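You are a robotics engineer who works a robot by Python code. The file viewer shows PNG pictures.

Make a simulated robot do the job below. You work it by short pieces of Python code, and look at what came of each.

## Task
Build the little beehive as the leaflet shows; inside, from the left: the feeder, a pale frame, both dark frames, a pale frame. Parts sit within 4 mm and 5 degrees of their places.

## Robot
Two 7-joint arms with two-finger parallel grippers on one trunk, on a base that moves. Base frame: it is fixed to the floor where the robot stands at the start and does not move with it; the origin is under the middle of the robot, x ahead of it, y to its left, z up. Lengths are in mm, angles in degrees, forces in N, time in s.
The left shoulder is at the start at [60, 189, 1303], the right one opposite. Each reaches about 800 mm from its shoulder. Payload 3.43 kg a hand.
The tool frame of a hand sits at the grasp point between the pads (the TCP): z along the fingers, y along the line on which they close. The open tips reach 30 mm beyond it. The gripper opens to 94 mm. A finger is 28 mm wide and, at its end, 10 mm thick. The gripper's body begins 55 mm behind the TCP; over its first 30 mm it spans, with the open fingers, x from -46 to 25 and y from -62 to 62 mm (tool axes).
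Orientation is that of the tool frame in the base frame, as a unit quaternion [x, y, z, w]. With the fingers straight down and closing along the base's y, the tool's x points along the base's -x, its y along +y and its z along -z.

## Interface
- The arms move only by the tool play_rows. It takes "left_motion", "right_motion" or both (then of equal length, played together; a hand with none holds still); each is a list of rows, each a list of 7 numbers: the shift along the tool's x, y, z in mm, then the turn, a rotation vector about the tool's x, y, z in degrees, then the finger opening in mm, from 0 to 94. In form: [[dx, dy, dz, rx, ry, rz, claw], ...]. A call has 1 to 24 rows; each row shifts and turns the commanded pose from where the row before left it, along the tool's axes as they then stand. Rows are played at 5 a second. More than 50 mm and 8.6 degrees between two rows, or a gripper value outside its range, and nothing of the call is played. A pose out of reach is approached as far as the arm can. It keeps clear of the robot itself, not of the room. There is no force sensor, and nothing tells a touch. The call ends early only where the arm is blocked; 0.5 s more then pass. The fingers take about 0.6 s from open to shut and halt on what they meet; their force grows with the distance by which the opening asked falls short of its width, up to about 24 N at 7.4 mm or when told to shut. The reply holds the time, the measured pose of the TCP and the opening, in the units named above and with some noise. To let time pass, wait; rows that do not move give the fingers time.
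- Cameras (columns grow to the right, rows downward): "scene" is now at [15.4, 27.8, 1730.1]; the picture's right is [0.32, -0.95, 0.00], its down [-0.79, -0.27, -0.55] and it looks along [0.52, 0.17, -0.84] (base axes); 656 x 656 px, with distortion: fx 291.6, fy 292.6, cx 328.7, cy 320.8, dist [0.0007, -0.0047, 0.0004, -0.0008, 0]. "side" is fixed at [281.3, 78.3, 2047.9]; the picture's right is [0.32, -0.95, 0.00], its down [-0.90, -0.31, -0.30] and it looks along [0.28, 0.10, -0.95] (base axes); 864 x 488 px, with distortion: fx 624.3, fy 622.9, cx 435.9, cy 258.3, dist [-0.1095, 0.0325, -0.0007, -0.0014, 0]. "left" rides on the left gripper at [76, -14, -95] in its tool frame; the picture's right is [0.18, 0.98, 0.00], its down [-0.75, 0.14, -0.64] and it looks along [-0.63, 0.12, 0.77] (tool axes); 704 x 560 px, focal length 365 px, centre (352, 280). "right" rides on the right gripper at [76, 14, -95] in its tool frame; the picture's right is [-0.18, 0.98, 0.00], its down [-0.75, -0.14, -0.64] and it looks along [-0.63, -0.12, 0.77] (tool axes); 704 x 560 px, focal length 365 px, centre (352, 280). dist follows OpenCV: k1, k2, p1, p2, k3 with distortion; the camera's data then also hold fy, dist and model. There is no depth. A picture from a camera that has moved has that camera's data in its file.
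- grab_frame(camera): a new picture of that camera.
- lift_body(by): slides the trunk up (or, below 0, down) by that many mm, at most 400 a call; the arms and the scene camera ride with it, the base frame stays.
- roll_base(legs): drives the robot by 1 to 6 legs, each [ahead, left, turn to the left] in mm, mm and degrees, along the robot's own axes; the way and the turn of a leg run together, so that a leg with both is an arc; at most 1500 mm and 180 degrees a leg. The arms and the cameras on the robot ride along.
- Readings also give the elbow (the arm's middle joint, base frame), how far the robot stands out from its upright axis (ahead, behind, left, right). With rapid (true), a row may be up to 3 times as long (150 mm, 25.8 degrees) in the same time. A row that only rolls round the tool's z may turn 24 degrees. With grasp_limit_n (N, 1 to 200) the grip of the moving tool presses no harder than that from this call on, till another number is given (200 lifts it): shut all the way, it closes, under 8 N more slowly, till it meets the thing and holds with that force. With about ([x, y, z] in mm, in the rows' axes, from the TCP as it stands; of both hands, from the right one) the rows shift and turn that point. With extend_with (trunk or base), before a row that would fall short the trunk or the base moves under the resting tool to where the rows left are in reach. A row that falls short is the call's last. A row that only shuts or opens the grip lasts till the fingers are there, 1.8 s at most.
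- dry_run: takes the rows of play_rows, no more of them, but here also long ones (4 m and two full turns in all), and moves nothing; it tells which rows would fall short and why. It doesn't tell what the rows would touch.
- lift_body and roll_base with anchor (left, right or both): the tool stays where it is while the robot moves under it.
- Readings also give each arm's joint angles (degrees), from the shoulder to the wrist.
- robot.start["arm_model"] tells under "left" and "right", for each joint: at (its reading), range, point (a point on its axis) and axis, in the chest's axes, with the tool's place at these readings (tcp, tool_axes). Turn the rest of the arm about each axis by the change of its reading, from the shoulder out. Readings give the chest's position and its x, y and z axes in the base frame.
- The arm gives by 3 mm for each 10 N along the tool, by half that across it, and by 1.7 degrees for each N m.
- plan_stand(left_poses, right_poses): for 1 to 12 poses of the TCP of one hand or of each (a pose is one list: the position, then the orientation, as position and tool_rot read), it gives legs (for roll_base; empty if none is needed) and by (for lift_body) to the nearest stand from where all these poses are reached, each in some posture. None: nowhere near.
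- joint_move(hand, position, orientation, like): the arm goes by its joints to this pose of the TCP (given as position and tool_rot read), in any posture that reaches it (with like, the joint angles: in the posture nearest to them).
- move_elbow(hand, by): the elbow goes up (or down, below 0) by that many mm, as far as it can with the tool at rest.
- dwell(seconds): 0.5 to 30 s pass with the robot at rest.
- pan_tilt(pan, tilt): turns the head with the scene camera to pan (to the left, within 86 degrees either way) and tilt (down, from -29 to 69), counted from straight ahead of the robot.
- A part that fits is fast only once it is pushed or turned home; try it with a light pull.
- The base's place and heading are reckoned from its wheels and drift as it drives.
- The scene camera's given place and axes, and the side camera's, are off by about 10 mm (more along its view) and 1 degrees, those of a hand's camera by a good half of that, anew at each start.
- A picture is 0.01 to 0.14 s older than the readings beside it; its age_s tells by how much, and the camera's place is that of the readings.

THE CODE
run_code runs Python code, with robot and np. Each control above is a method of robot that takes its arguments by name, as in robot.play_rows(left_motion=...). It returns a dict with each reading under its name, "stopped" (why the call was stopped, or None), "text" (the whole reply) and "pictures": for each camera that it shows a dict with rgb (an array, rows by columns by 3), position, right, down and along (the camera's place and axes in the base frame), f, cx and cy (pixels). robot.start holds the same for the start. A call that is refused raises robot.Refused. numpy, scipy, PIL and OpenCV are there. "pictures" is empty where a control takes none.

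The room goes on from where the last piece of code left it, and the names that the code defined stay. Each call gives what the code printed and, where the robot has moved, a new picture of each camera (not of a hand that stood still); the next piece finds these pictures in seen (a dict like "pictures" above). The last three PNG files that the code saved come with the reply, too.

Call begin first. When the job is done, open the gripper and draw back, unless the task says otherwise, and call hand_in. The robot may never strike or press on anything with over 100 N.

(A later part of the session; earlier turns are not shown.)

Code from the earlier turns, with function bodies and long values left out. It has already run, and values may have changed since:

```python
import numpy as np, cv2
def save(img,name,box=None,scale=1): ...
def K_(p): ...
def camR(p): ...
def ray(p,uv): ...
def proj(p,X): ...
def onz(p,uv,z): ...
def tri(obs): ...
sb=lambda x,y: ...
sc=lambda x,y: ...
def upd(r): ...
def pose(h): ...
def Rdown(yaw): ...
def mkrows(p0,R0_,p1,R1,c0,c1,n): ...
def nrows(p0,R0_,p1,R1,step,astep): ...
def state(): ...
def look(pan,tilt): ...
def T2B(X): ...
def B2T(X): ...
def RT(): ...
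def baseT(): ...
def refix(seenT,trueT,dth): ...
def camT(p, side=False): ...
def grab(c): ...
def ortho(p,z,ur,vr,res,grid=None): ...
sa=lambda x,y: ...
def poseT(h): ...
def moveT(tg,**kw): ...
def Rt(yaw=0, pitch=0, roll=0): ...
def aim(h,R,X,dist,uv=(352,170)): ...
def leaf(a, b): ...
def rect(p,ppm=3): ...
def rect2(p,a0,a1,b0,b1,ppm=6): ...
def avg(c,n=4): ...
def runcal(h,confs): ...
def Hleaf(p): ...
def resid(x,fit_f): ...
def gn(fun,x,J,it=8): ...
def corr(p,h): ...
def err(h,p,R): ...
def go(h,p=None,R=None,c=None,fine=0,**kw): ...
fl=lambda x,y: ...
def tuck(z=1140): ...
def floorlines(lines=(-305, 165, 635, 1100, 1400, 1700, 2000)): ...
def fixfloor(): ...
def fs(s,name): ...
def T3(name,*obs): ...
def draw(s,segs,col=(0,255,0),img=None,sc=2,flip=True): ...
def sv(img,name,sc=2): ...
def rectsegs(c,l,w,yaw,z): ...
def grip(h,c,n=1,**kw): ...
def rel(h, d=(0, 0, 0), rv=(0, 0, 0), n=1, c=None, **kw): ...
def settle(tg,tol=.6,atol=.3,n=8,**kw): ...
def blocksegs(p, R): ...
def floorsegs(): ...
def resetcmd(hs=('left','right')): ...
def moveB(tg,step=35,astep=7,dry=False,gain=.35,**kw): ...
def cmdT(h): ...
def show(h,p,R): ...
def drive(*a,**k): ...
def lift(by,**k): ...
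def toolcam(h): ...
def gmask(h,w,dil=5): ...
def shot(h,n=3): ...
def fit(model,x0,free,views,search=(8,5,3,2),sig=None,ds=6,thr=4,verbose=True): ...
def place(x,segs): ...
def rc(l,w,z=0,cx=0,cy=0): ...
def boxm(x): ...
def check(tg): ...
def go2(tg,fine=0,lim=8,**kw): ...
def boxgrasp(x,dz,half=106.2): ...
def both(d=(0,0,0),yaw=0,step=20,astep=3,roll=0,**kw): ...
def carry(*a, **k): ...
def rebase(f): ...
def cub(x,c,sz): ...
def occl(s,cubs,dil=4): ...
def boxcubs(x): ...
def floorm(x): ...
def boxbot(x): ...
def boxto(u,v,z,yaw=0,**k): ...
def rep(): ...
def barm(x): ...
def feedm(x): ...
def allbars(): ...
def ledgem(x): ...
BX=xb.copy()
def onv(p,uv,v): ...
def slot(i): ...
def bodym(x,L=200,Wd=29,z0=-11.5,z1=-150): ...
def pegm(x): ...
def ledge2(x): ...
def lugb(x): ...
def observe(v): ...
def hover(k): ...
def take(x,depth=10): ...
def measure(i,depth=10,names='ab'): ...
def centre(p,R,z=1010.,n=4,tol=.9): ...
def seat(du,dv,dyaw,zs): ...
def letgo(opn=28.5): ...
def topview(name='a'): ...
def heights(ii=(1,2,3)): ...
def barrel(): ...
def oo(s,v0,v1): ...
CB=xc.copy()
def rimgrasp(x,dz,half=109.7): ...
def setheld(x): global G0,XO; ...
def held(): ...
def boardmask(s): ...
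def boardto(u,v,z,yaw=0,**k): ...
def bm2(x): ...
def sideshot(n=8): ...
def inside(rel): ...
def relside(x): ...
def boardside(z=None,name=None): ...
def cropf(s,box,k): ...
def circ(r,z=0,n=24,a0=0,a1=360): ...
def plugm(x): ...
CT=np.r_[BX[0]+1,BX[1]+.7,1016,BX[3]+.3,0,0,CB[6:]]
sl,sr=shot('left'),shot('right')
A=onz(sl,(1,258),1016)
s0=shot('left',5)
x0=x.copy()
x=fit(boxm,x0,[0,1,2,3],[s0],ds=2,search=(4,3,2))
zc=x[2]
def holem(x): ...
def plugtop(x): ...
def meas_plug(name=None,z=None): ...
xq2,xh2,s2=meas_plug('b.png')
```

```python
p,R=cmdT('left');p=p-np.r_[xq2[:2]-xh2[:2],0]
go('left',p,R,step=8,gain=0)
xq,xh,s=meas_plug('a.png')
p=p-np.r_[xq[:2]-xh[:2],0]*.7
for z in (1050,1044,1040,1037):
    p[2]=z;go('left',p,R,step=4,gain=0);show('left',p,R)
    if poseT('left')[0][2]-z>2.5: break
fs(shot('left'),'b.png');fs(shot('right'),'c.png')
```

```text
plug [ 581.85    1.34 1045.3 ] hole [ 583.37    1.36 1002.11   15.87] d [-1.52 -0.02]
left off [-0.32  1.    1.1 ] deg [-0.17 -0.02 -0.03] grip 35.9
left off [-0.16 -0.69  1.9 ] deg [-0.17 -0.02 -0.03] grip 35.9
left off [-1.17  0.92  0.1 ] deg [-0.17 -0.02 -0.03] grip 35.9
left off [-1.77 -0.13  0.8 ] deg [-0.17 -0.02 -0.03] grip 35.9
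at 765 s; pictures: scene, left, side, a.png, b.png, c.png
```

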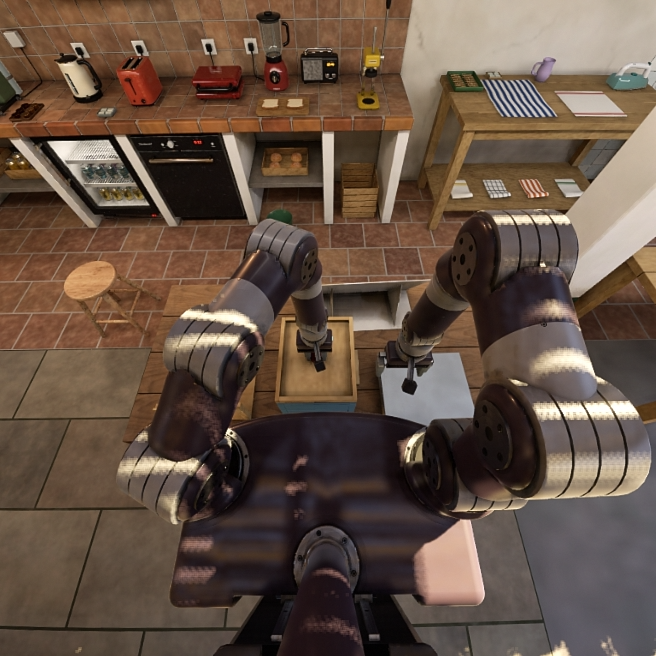

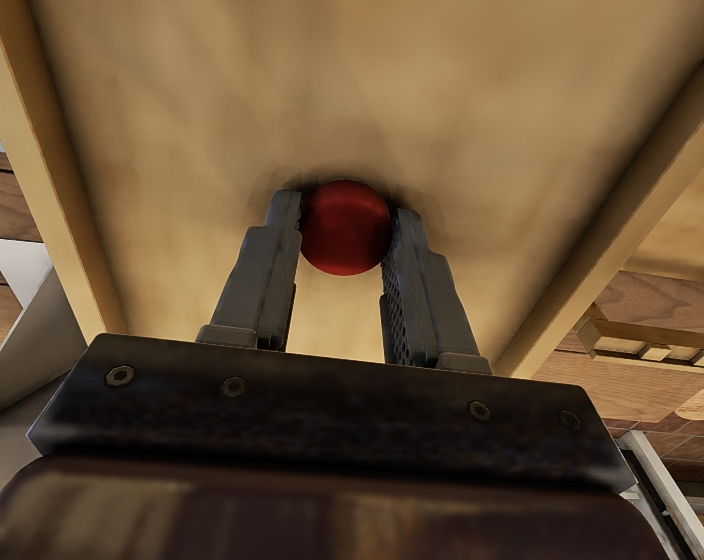

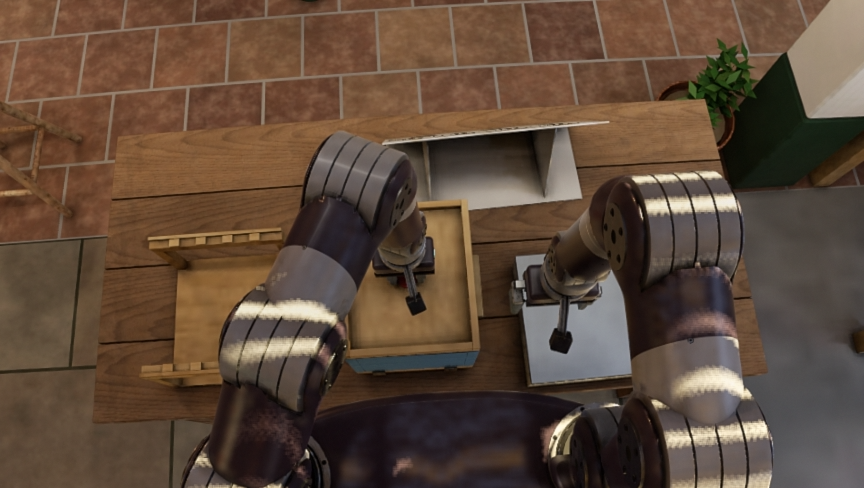

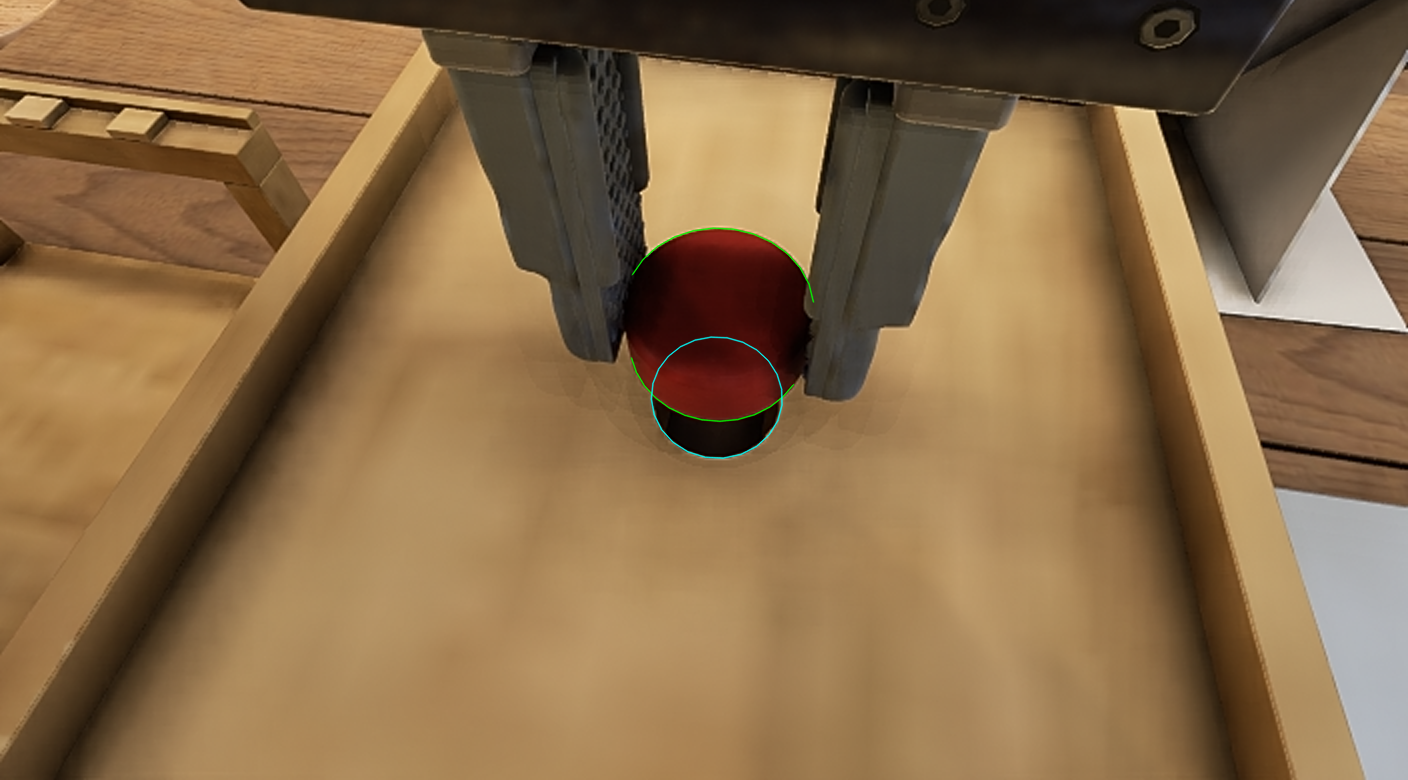

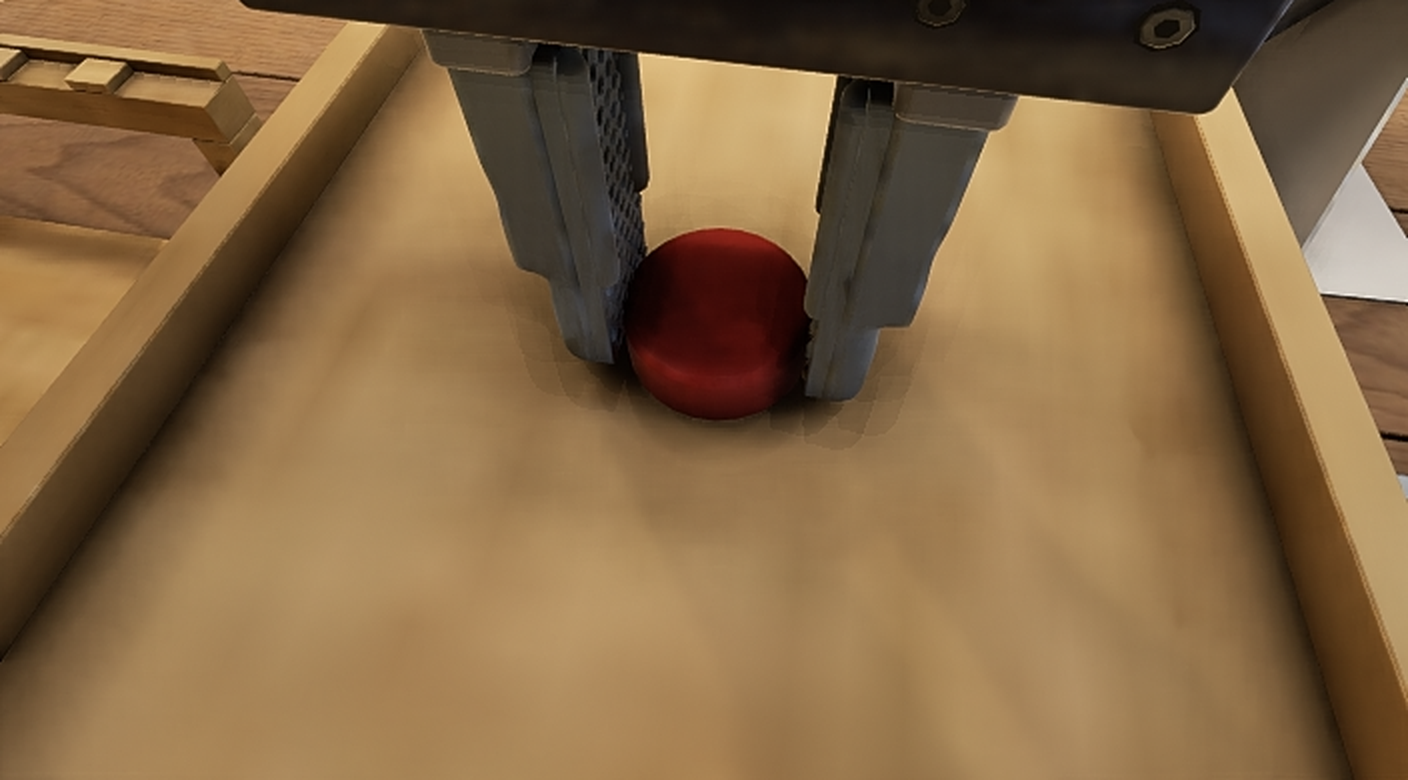

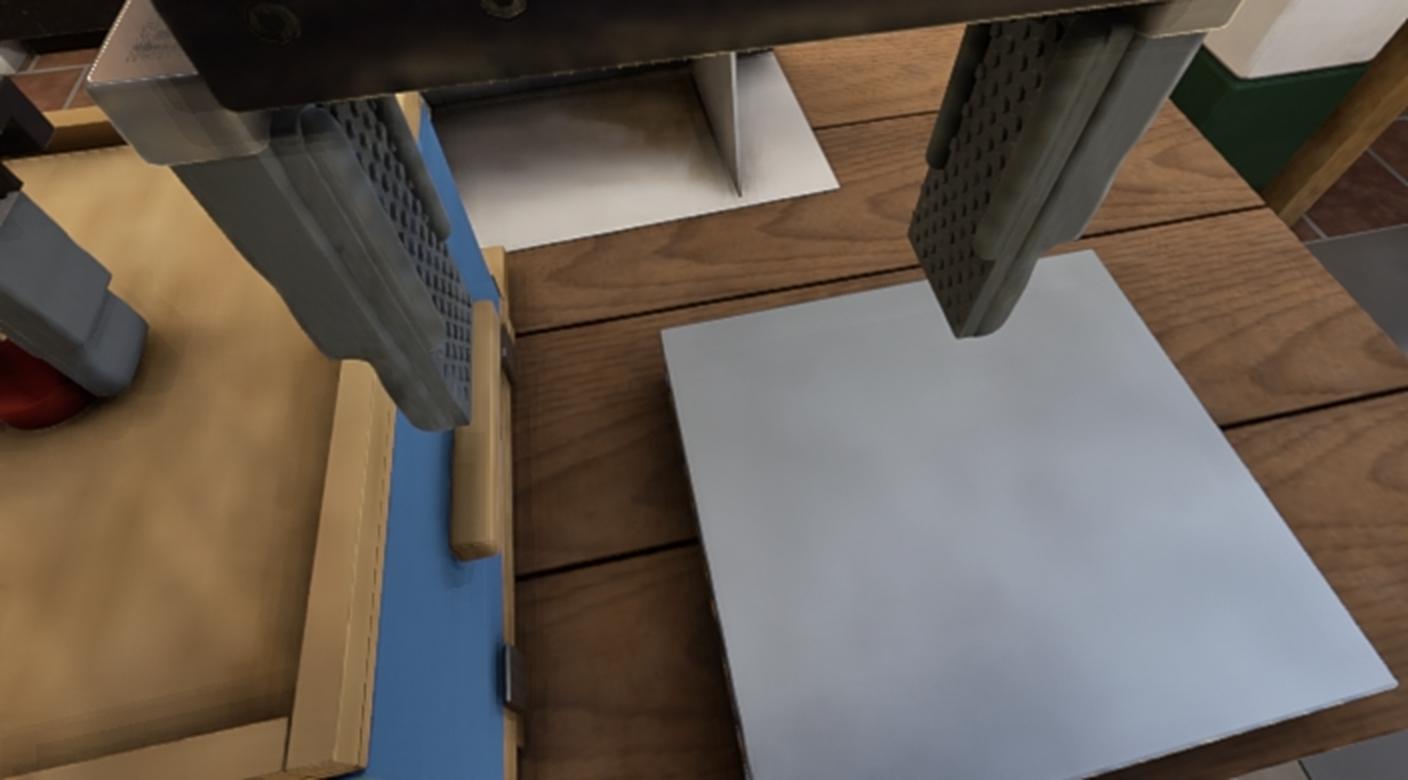

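```python
for z in (1035,1033):
    p[2]=z;go('left',p,R,step=3,gain=0);show('left',p,R)
p[2]=1036;go('left',p,R,step=3,gain=0);show('left',p,R)
grip('left',50,3)
go('left',p+[0,0,30],R,step=8,gain=0)
sa=shot('left',5)
go('left',[520,0,1090],Rt(0,0),c=94);sb=shot('left',5)
Rr=Rt(90,40);pr=aim('right',Rr,[583,0,1010],300,(352,215));print(pr)
xp=fit(plugtop,np.r_[CT[:2],1016,0,0,0,18.47,13.92],[0,1,2],[sa,sb],ds=1,search=(5,3,2))
xc=fit(boxm,CT,[0,1,2,3],[sa,sb],ds=2,search=(4,3,2));print(xp[:3]-xc[:3])
sv(draw(sb,boxm(xc),(0,255,255),draw(sb,plugtop(xp))),'a.png');boardside(21.5)
```

```text
left off [-1.72  0.08  2.6 ] deg [-0.17 -0.02 -0.03] grip 35.9
left off [-1.71 -0.06  4.4 ] deg [ 0.09  0.01 -0.07] grip 35.9
left off [-1.4  -0.31  1.7 ] deg [-0.17 -0.02 -0.07] grip 35.9
grip [49.8]
[ 570.34 -161.05 1090.82]
fit [ 580.98    0.6  1017.48    0.      0.      0.     18.47   13.92] n 168 inl 163 med 0.3
fit [ 582.91    0.26 1016.87    0.23    0.      0.    271.54  231.23  247.99  207.59] n 507 inl 463 med 0.17
[-1.93  0.34  0.61]
side rel [ 0.32  0.01 21.5   0.39]
at 770 s; pictures: scene, left, side, a.png
```

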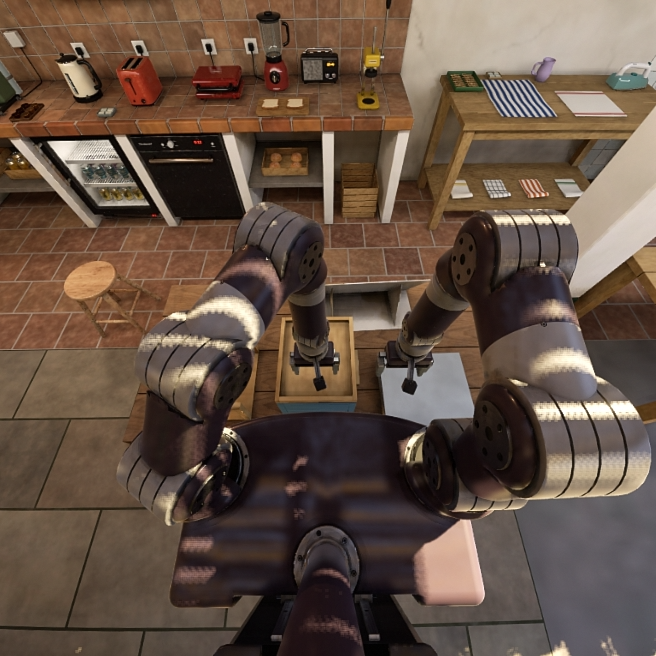

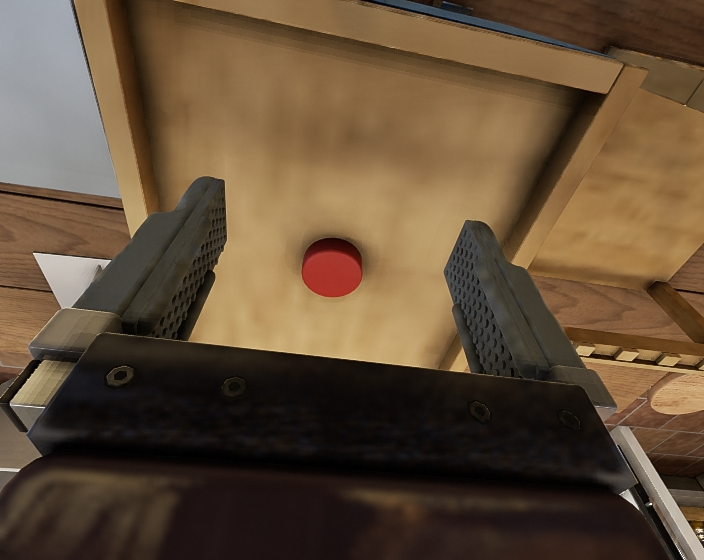

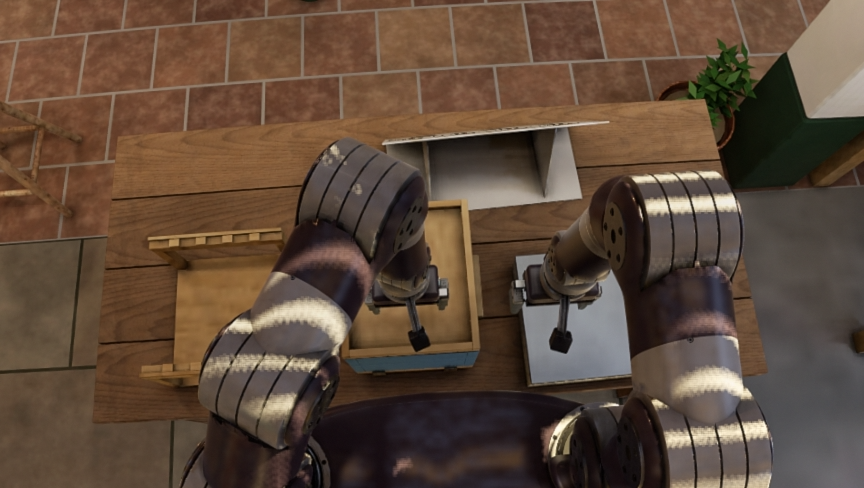

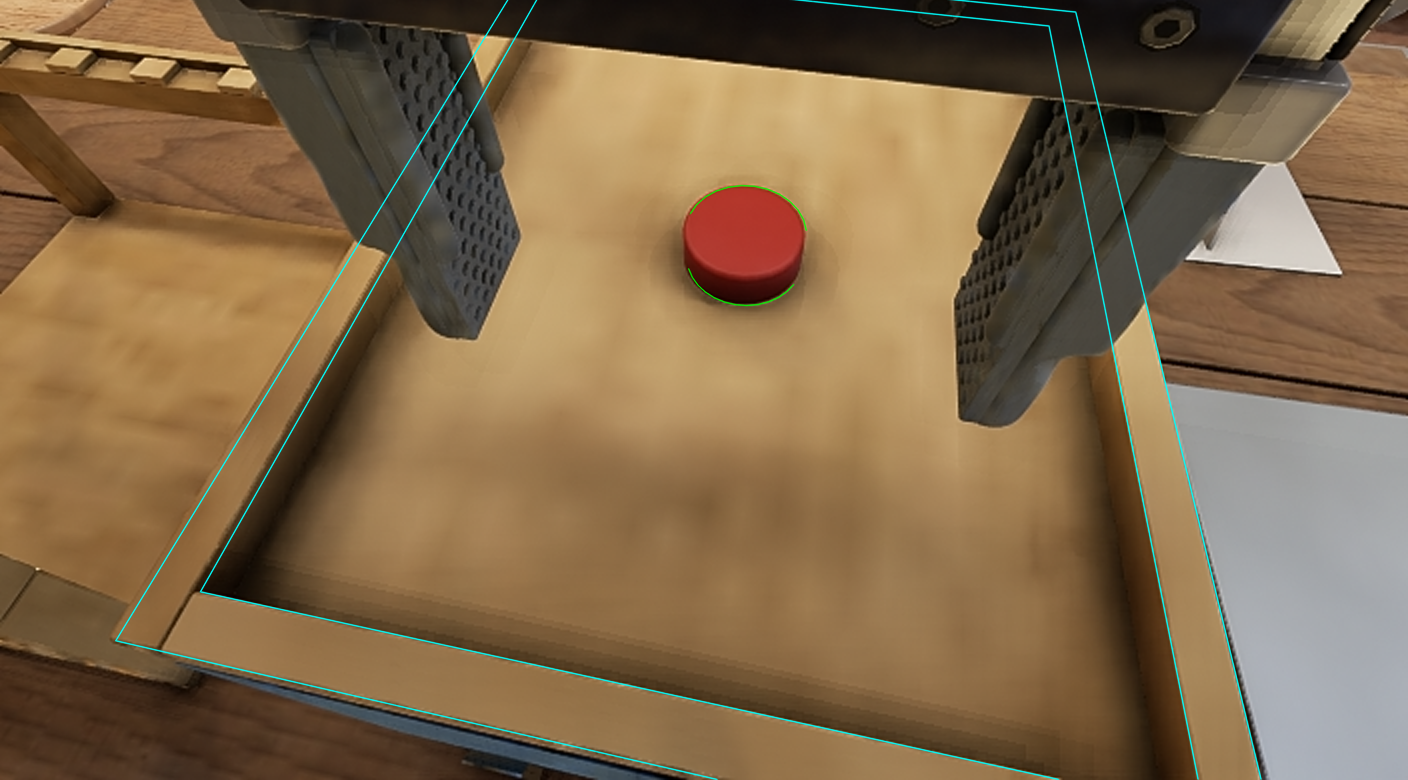

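```python
go('left',[490,170,1140],Rt(0),c=60)
go('right',[583,-215,1110],Rt(60,25),c=94)
go('right',[583,-200,1075],Rt(90,42),c=94)
so=shot('right',8);fs(so,'a.png')
xc=fit(boxm,CT,[0,1,2,3],[so],ds=2,search=(6,4,3,2))
def plugside(x): return place(x,circ(x[6],0,12,10,170)+circ(x[6],-x[7],12,200,340))
xp=fit(plugside,np.r_[xc[:3],0,0,0,18.47,13.92],[0,2],[so],ds=1,search=(5,3,2));print(xp[:3]-xc[:3])
sv(draw(so,boxm(xc),(0,255,255),draw(so,plugside(xp))),'b.png')
```

```text
fit [ 582.55   -0.25 1018.66    1.18    0.      0.    271.54  231.23  247.99  207.59] n 471 inl 334 med 0.26
fit [ 582.18   -0.25 1016.31    0.      0.      0.     18.47   13.92] n 84 inl 84 med 0.36
[-0.37  0.   -2.35]
at 777 s; pictures: scene, right, left, side, a.png, b.png
```

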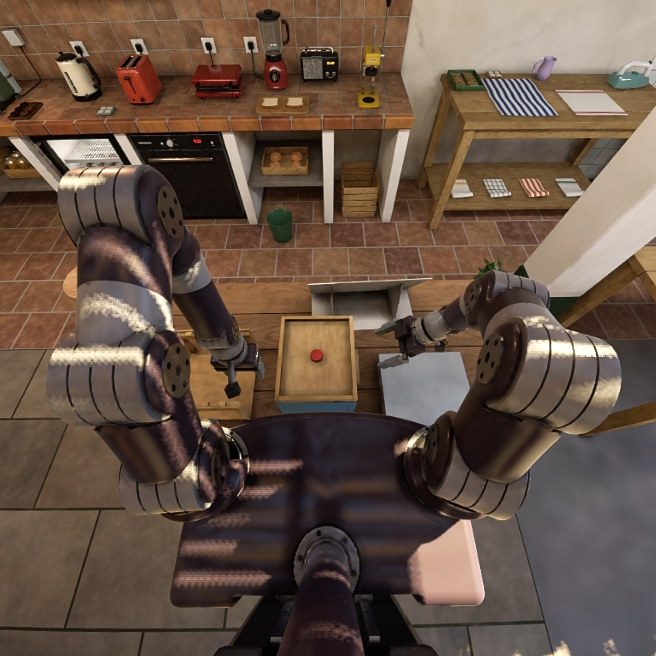

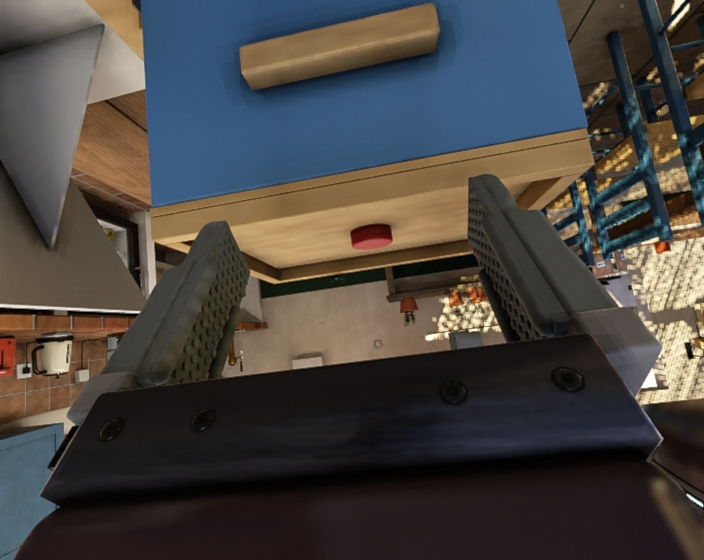

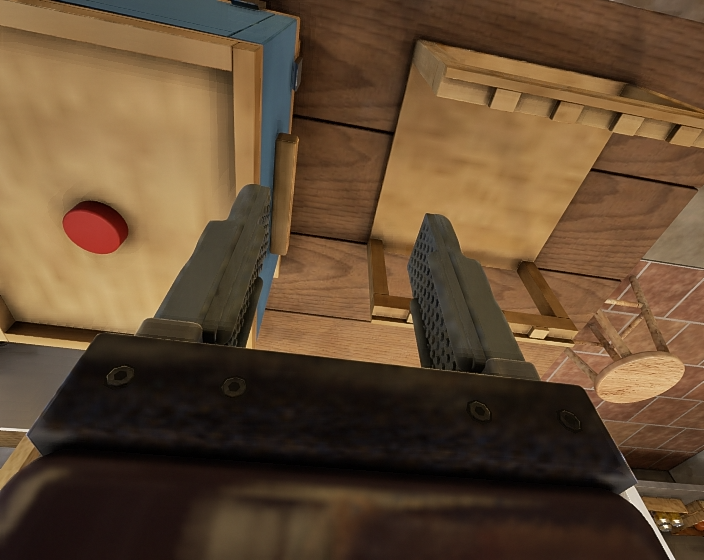

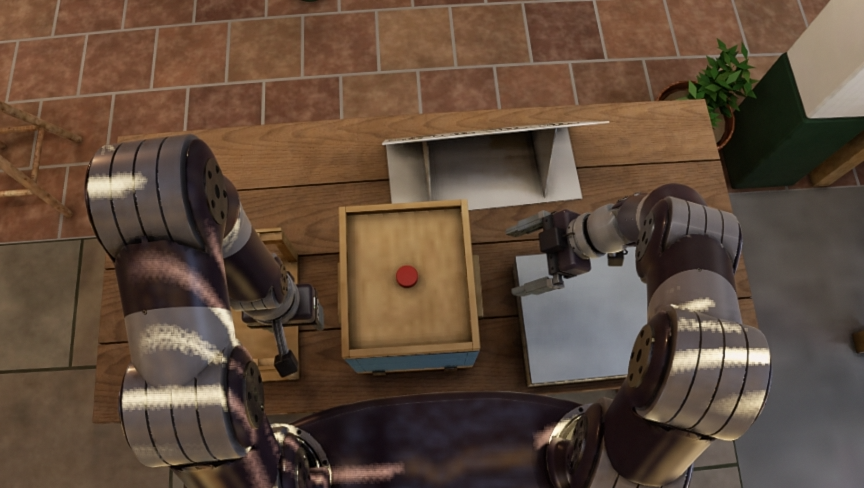

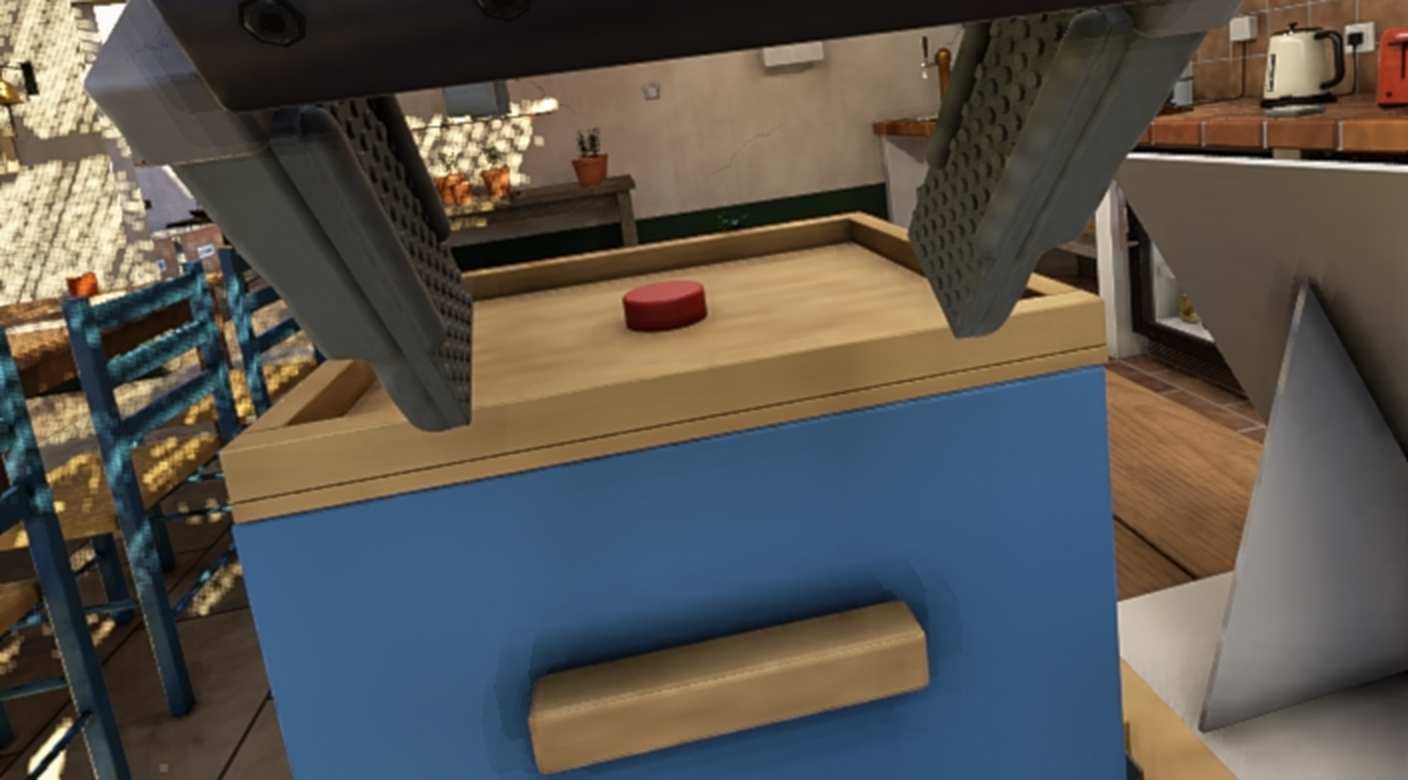

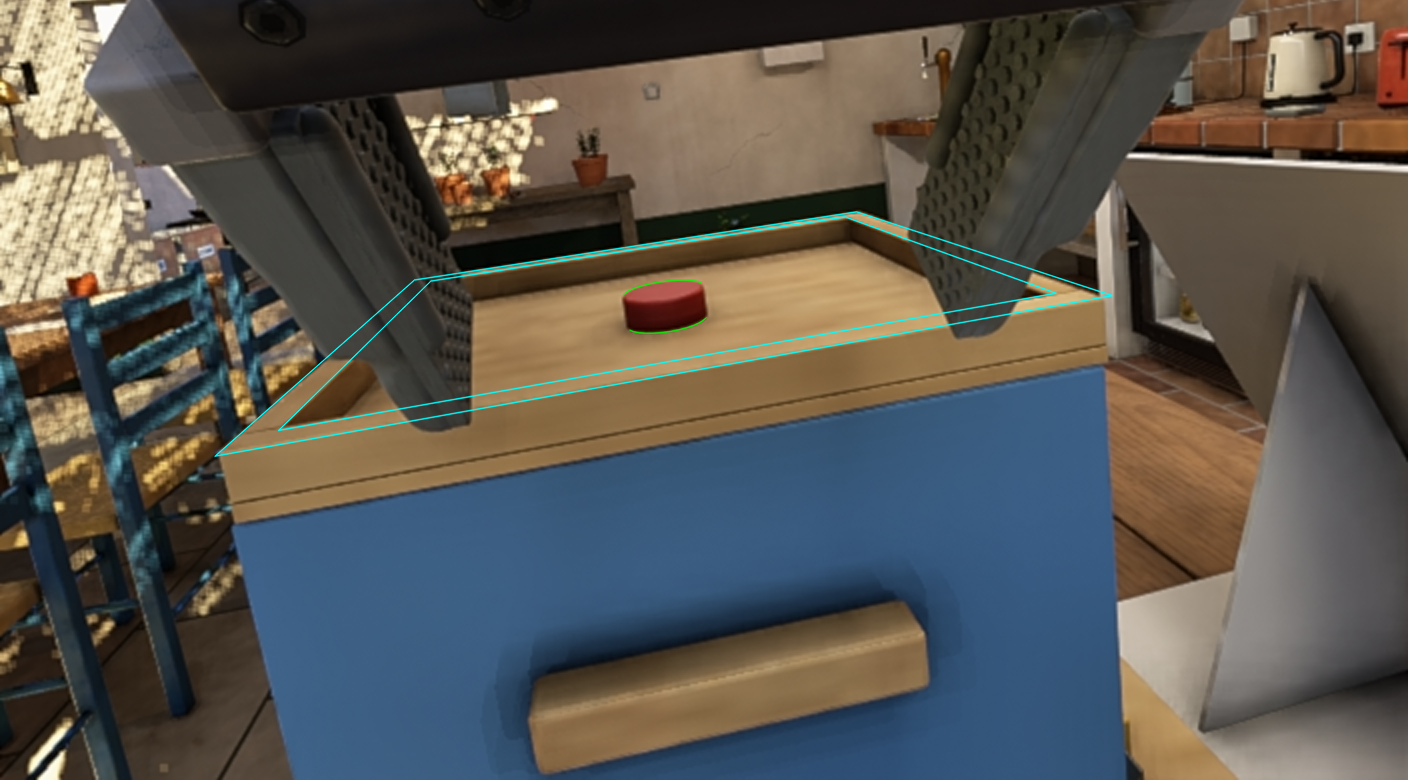

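```python
go('right',[560,-230,1130],Rt(45,15),c=94)
go('right',[490,-230,1140],Rt(0),c=94)
tuck(1140)
drive(20,-300,0)
s=look(-70,45);state()
```

```text
base T [  23.8  -289.04    0.15]
left B [ 629.1  -79.7 1140.3] T [ 317.63 -114.21 1140.3 ] grip 60.0 j [-2.8, 25.6, 28.8, 129.7, -0.7, -4.1, 3.6]
right B [ 857.  -355.7 1139.7] T [ 318.24 -472.14 1139.7 ] grip 93.5 j [-1.9, 17.0, 41.4, 121.6, 74.9, -0.1, -73.2]
base [513.3, -401.4, 39.6] T [  23.8  -289.04] out [358.0, 242.0, 257.0, 257.0] trunk [-983.0, 7.0] t 786.2
at 786 s; pictures: scene, right, left, side
```

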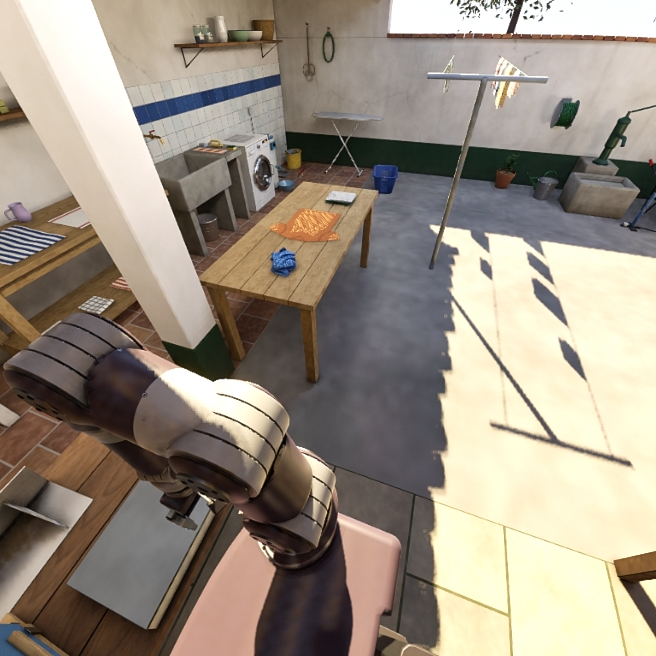

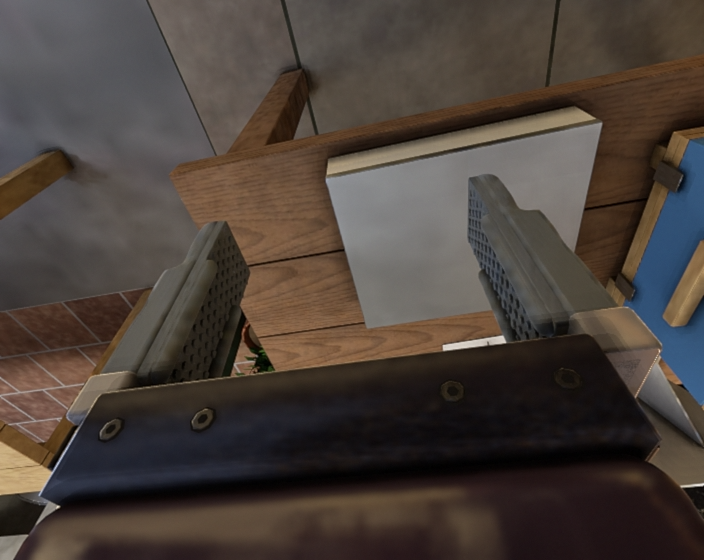

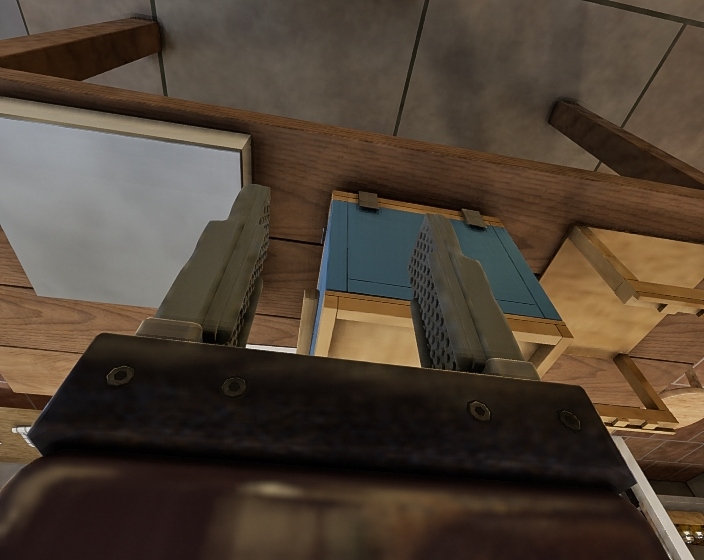

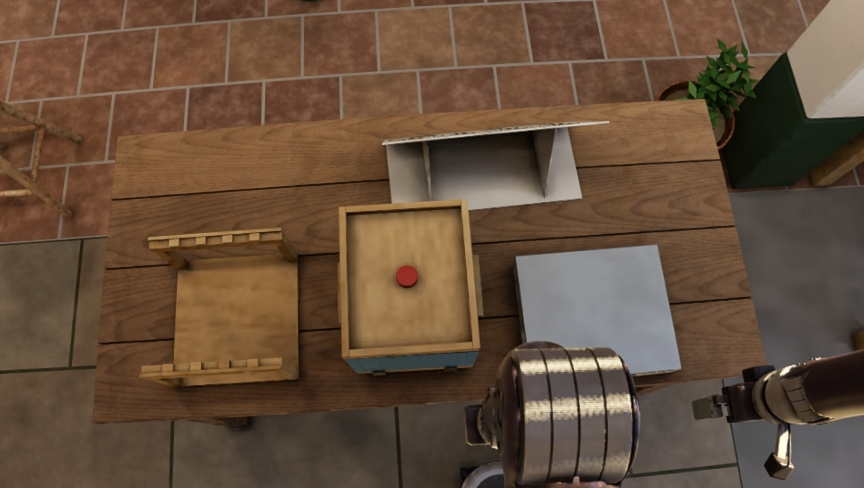

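```python
look(0,60)
drive(-30,-480,0)
lift(-180)
sA=shot('left',5);sB=shot('right',5)
go('left',[325,-300,850],Rt(0,30),c=94)
sC=shot('left',6);fs(sC,'a.png')
go('left',[400,-340,960],Rt(0,5),c=94)
sD=shot('left',6);fs(sD,'b.png');fs(sB,'c.png');state()
```

```text
base T [ -31.98 -475.34    0.55]
Traceback (most recent call last):
  File "code135", line 7, in <module>
    go('left',[400,-340,960],Rt(0,5),c=94)
    ~~^^^^^^^^^^^^^^^^^^^^^^^^^^^^^^^^^^^^
  File "code19", line 16, in go
    return go2({h:(p,R,c)},fine,**kw)
  File "code43", line 15, in go2
    if not ok: raise RuntimeError('dry run: '+t)
               ^^^^^^^^^^^^^^^^^^^^^^^^^^^^^^^^^
RuntimeError: dry run: left hand would fall short: row 4 (row 4: the arm can't take that pose from this posture; short by 20.0 mm and 3.0 degrees; another posture of the arm reaches the last pose; with extend_with the robot looks for a place from which the rows are in reach)
at 794 s; pictures: scene, right, left, side, a.png
```

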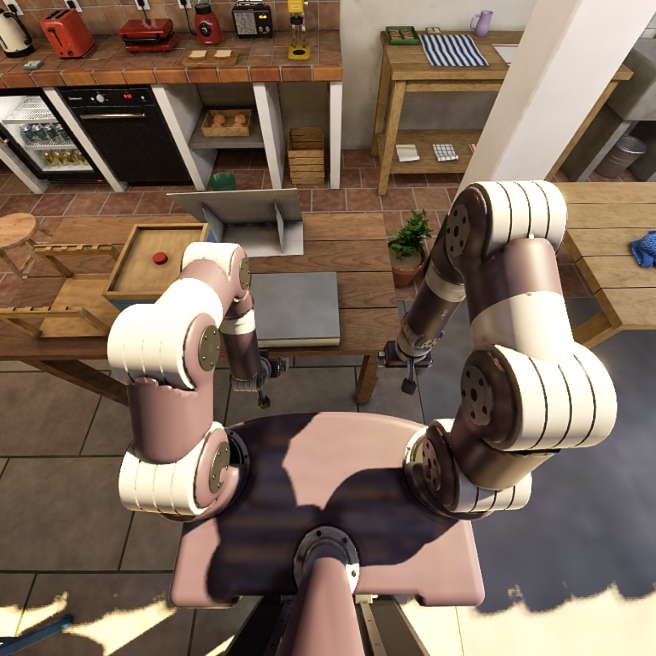

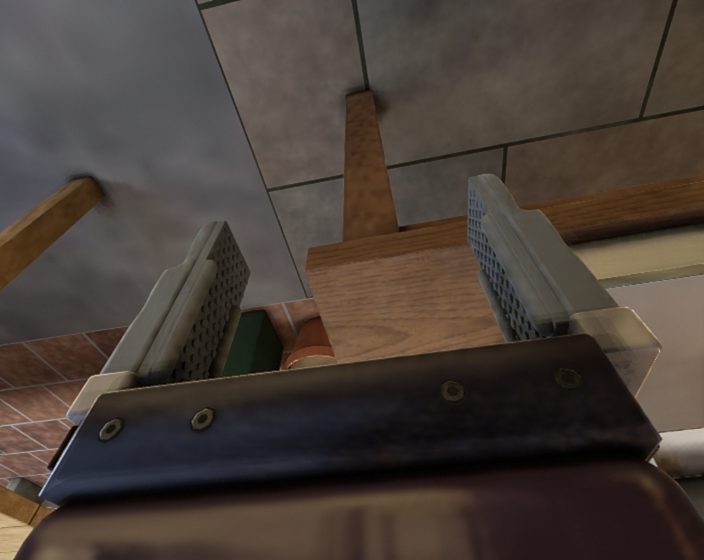

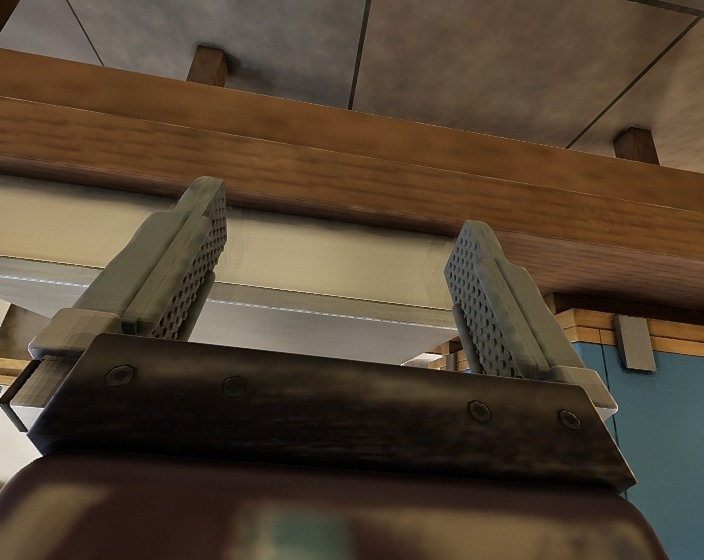

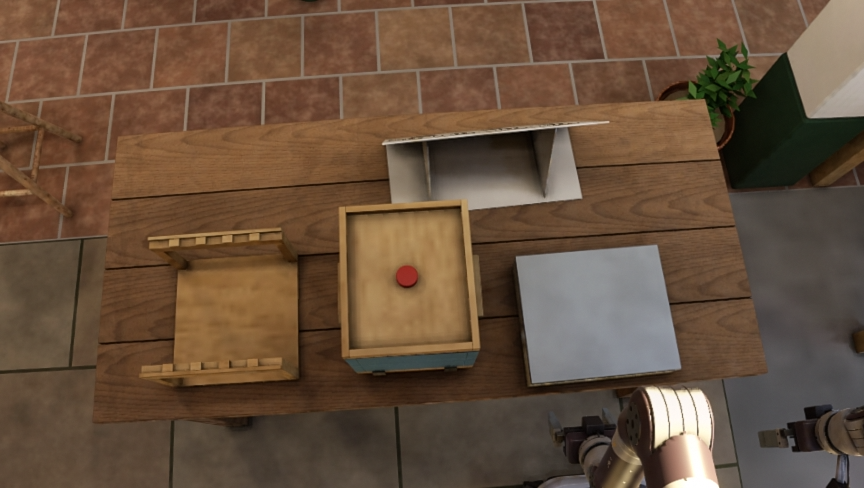

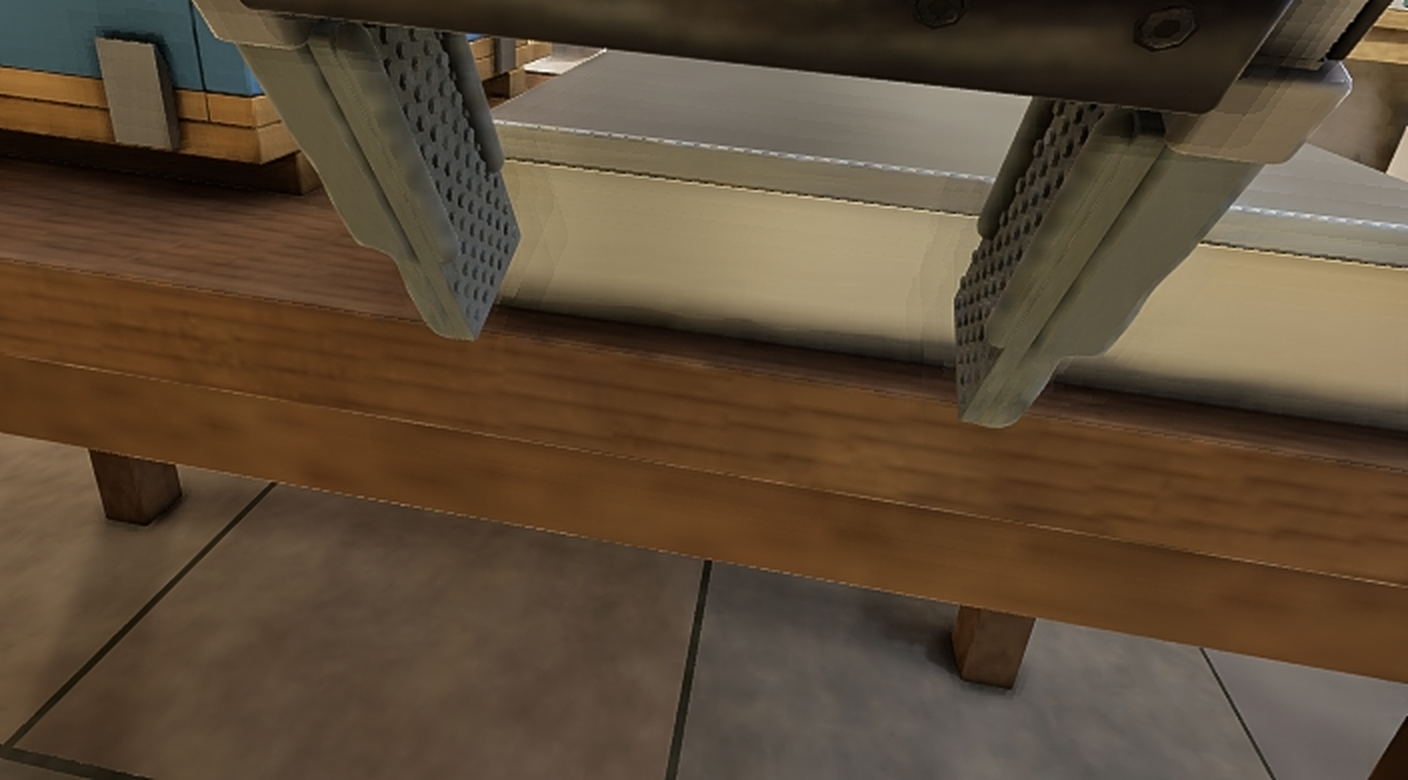

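```python
tuck(960);lift(170);tuck(1140)
drive(0,-1060,0)
drive(0,-1060,90)
drive(535,-1060,90)
state()
sl,sr=shot('left'),shot('right')
save(ortho(sl,779,(300,1100),(-800,-100),1,100),'a.png');save(ortho(sr,779,(300,1100),(-800,-100),1,100),'b.png')
```

```text
base T [   -6.6  -1061.9     -0.35]
base T [    1.32 -1058.57    88.35]
base T [  535.66 -1061.71    90.25]
left B [1075.9 -562.4 1139.4] T [ 355.93 -770.84 1139.4 ] grip 94.0 j [-1.2, 24.3, 25.9, 132.7, -0.6, -2.9, 2.1]
right B [1351.3 -328.9 1140.3] T [ 716.96 -765.52 1140.3 ] grip 93.5 j [-3.1, 18.8, 34.2, 127.0, 75.3, 0.0, -72.8]
base [1399.5, -672.8, 129.7] T [  535.66 -1061.71] out [351.0, 260.0, 261.0, 262.0] trunk [-970.0, 20.0] t 811.0
at 811 s; pictures: scene, right, left, side, a.png, b.png
```

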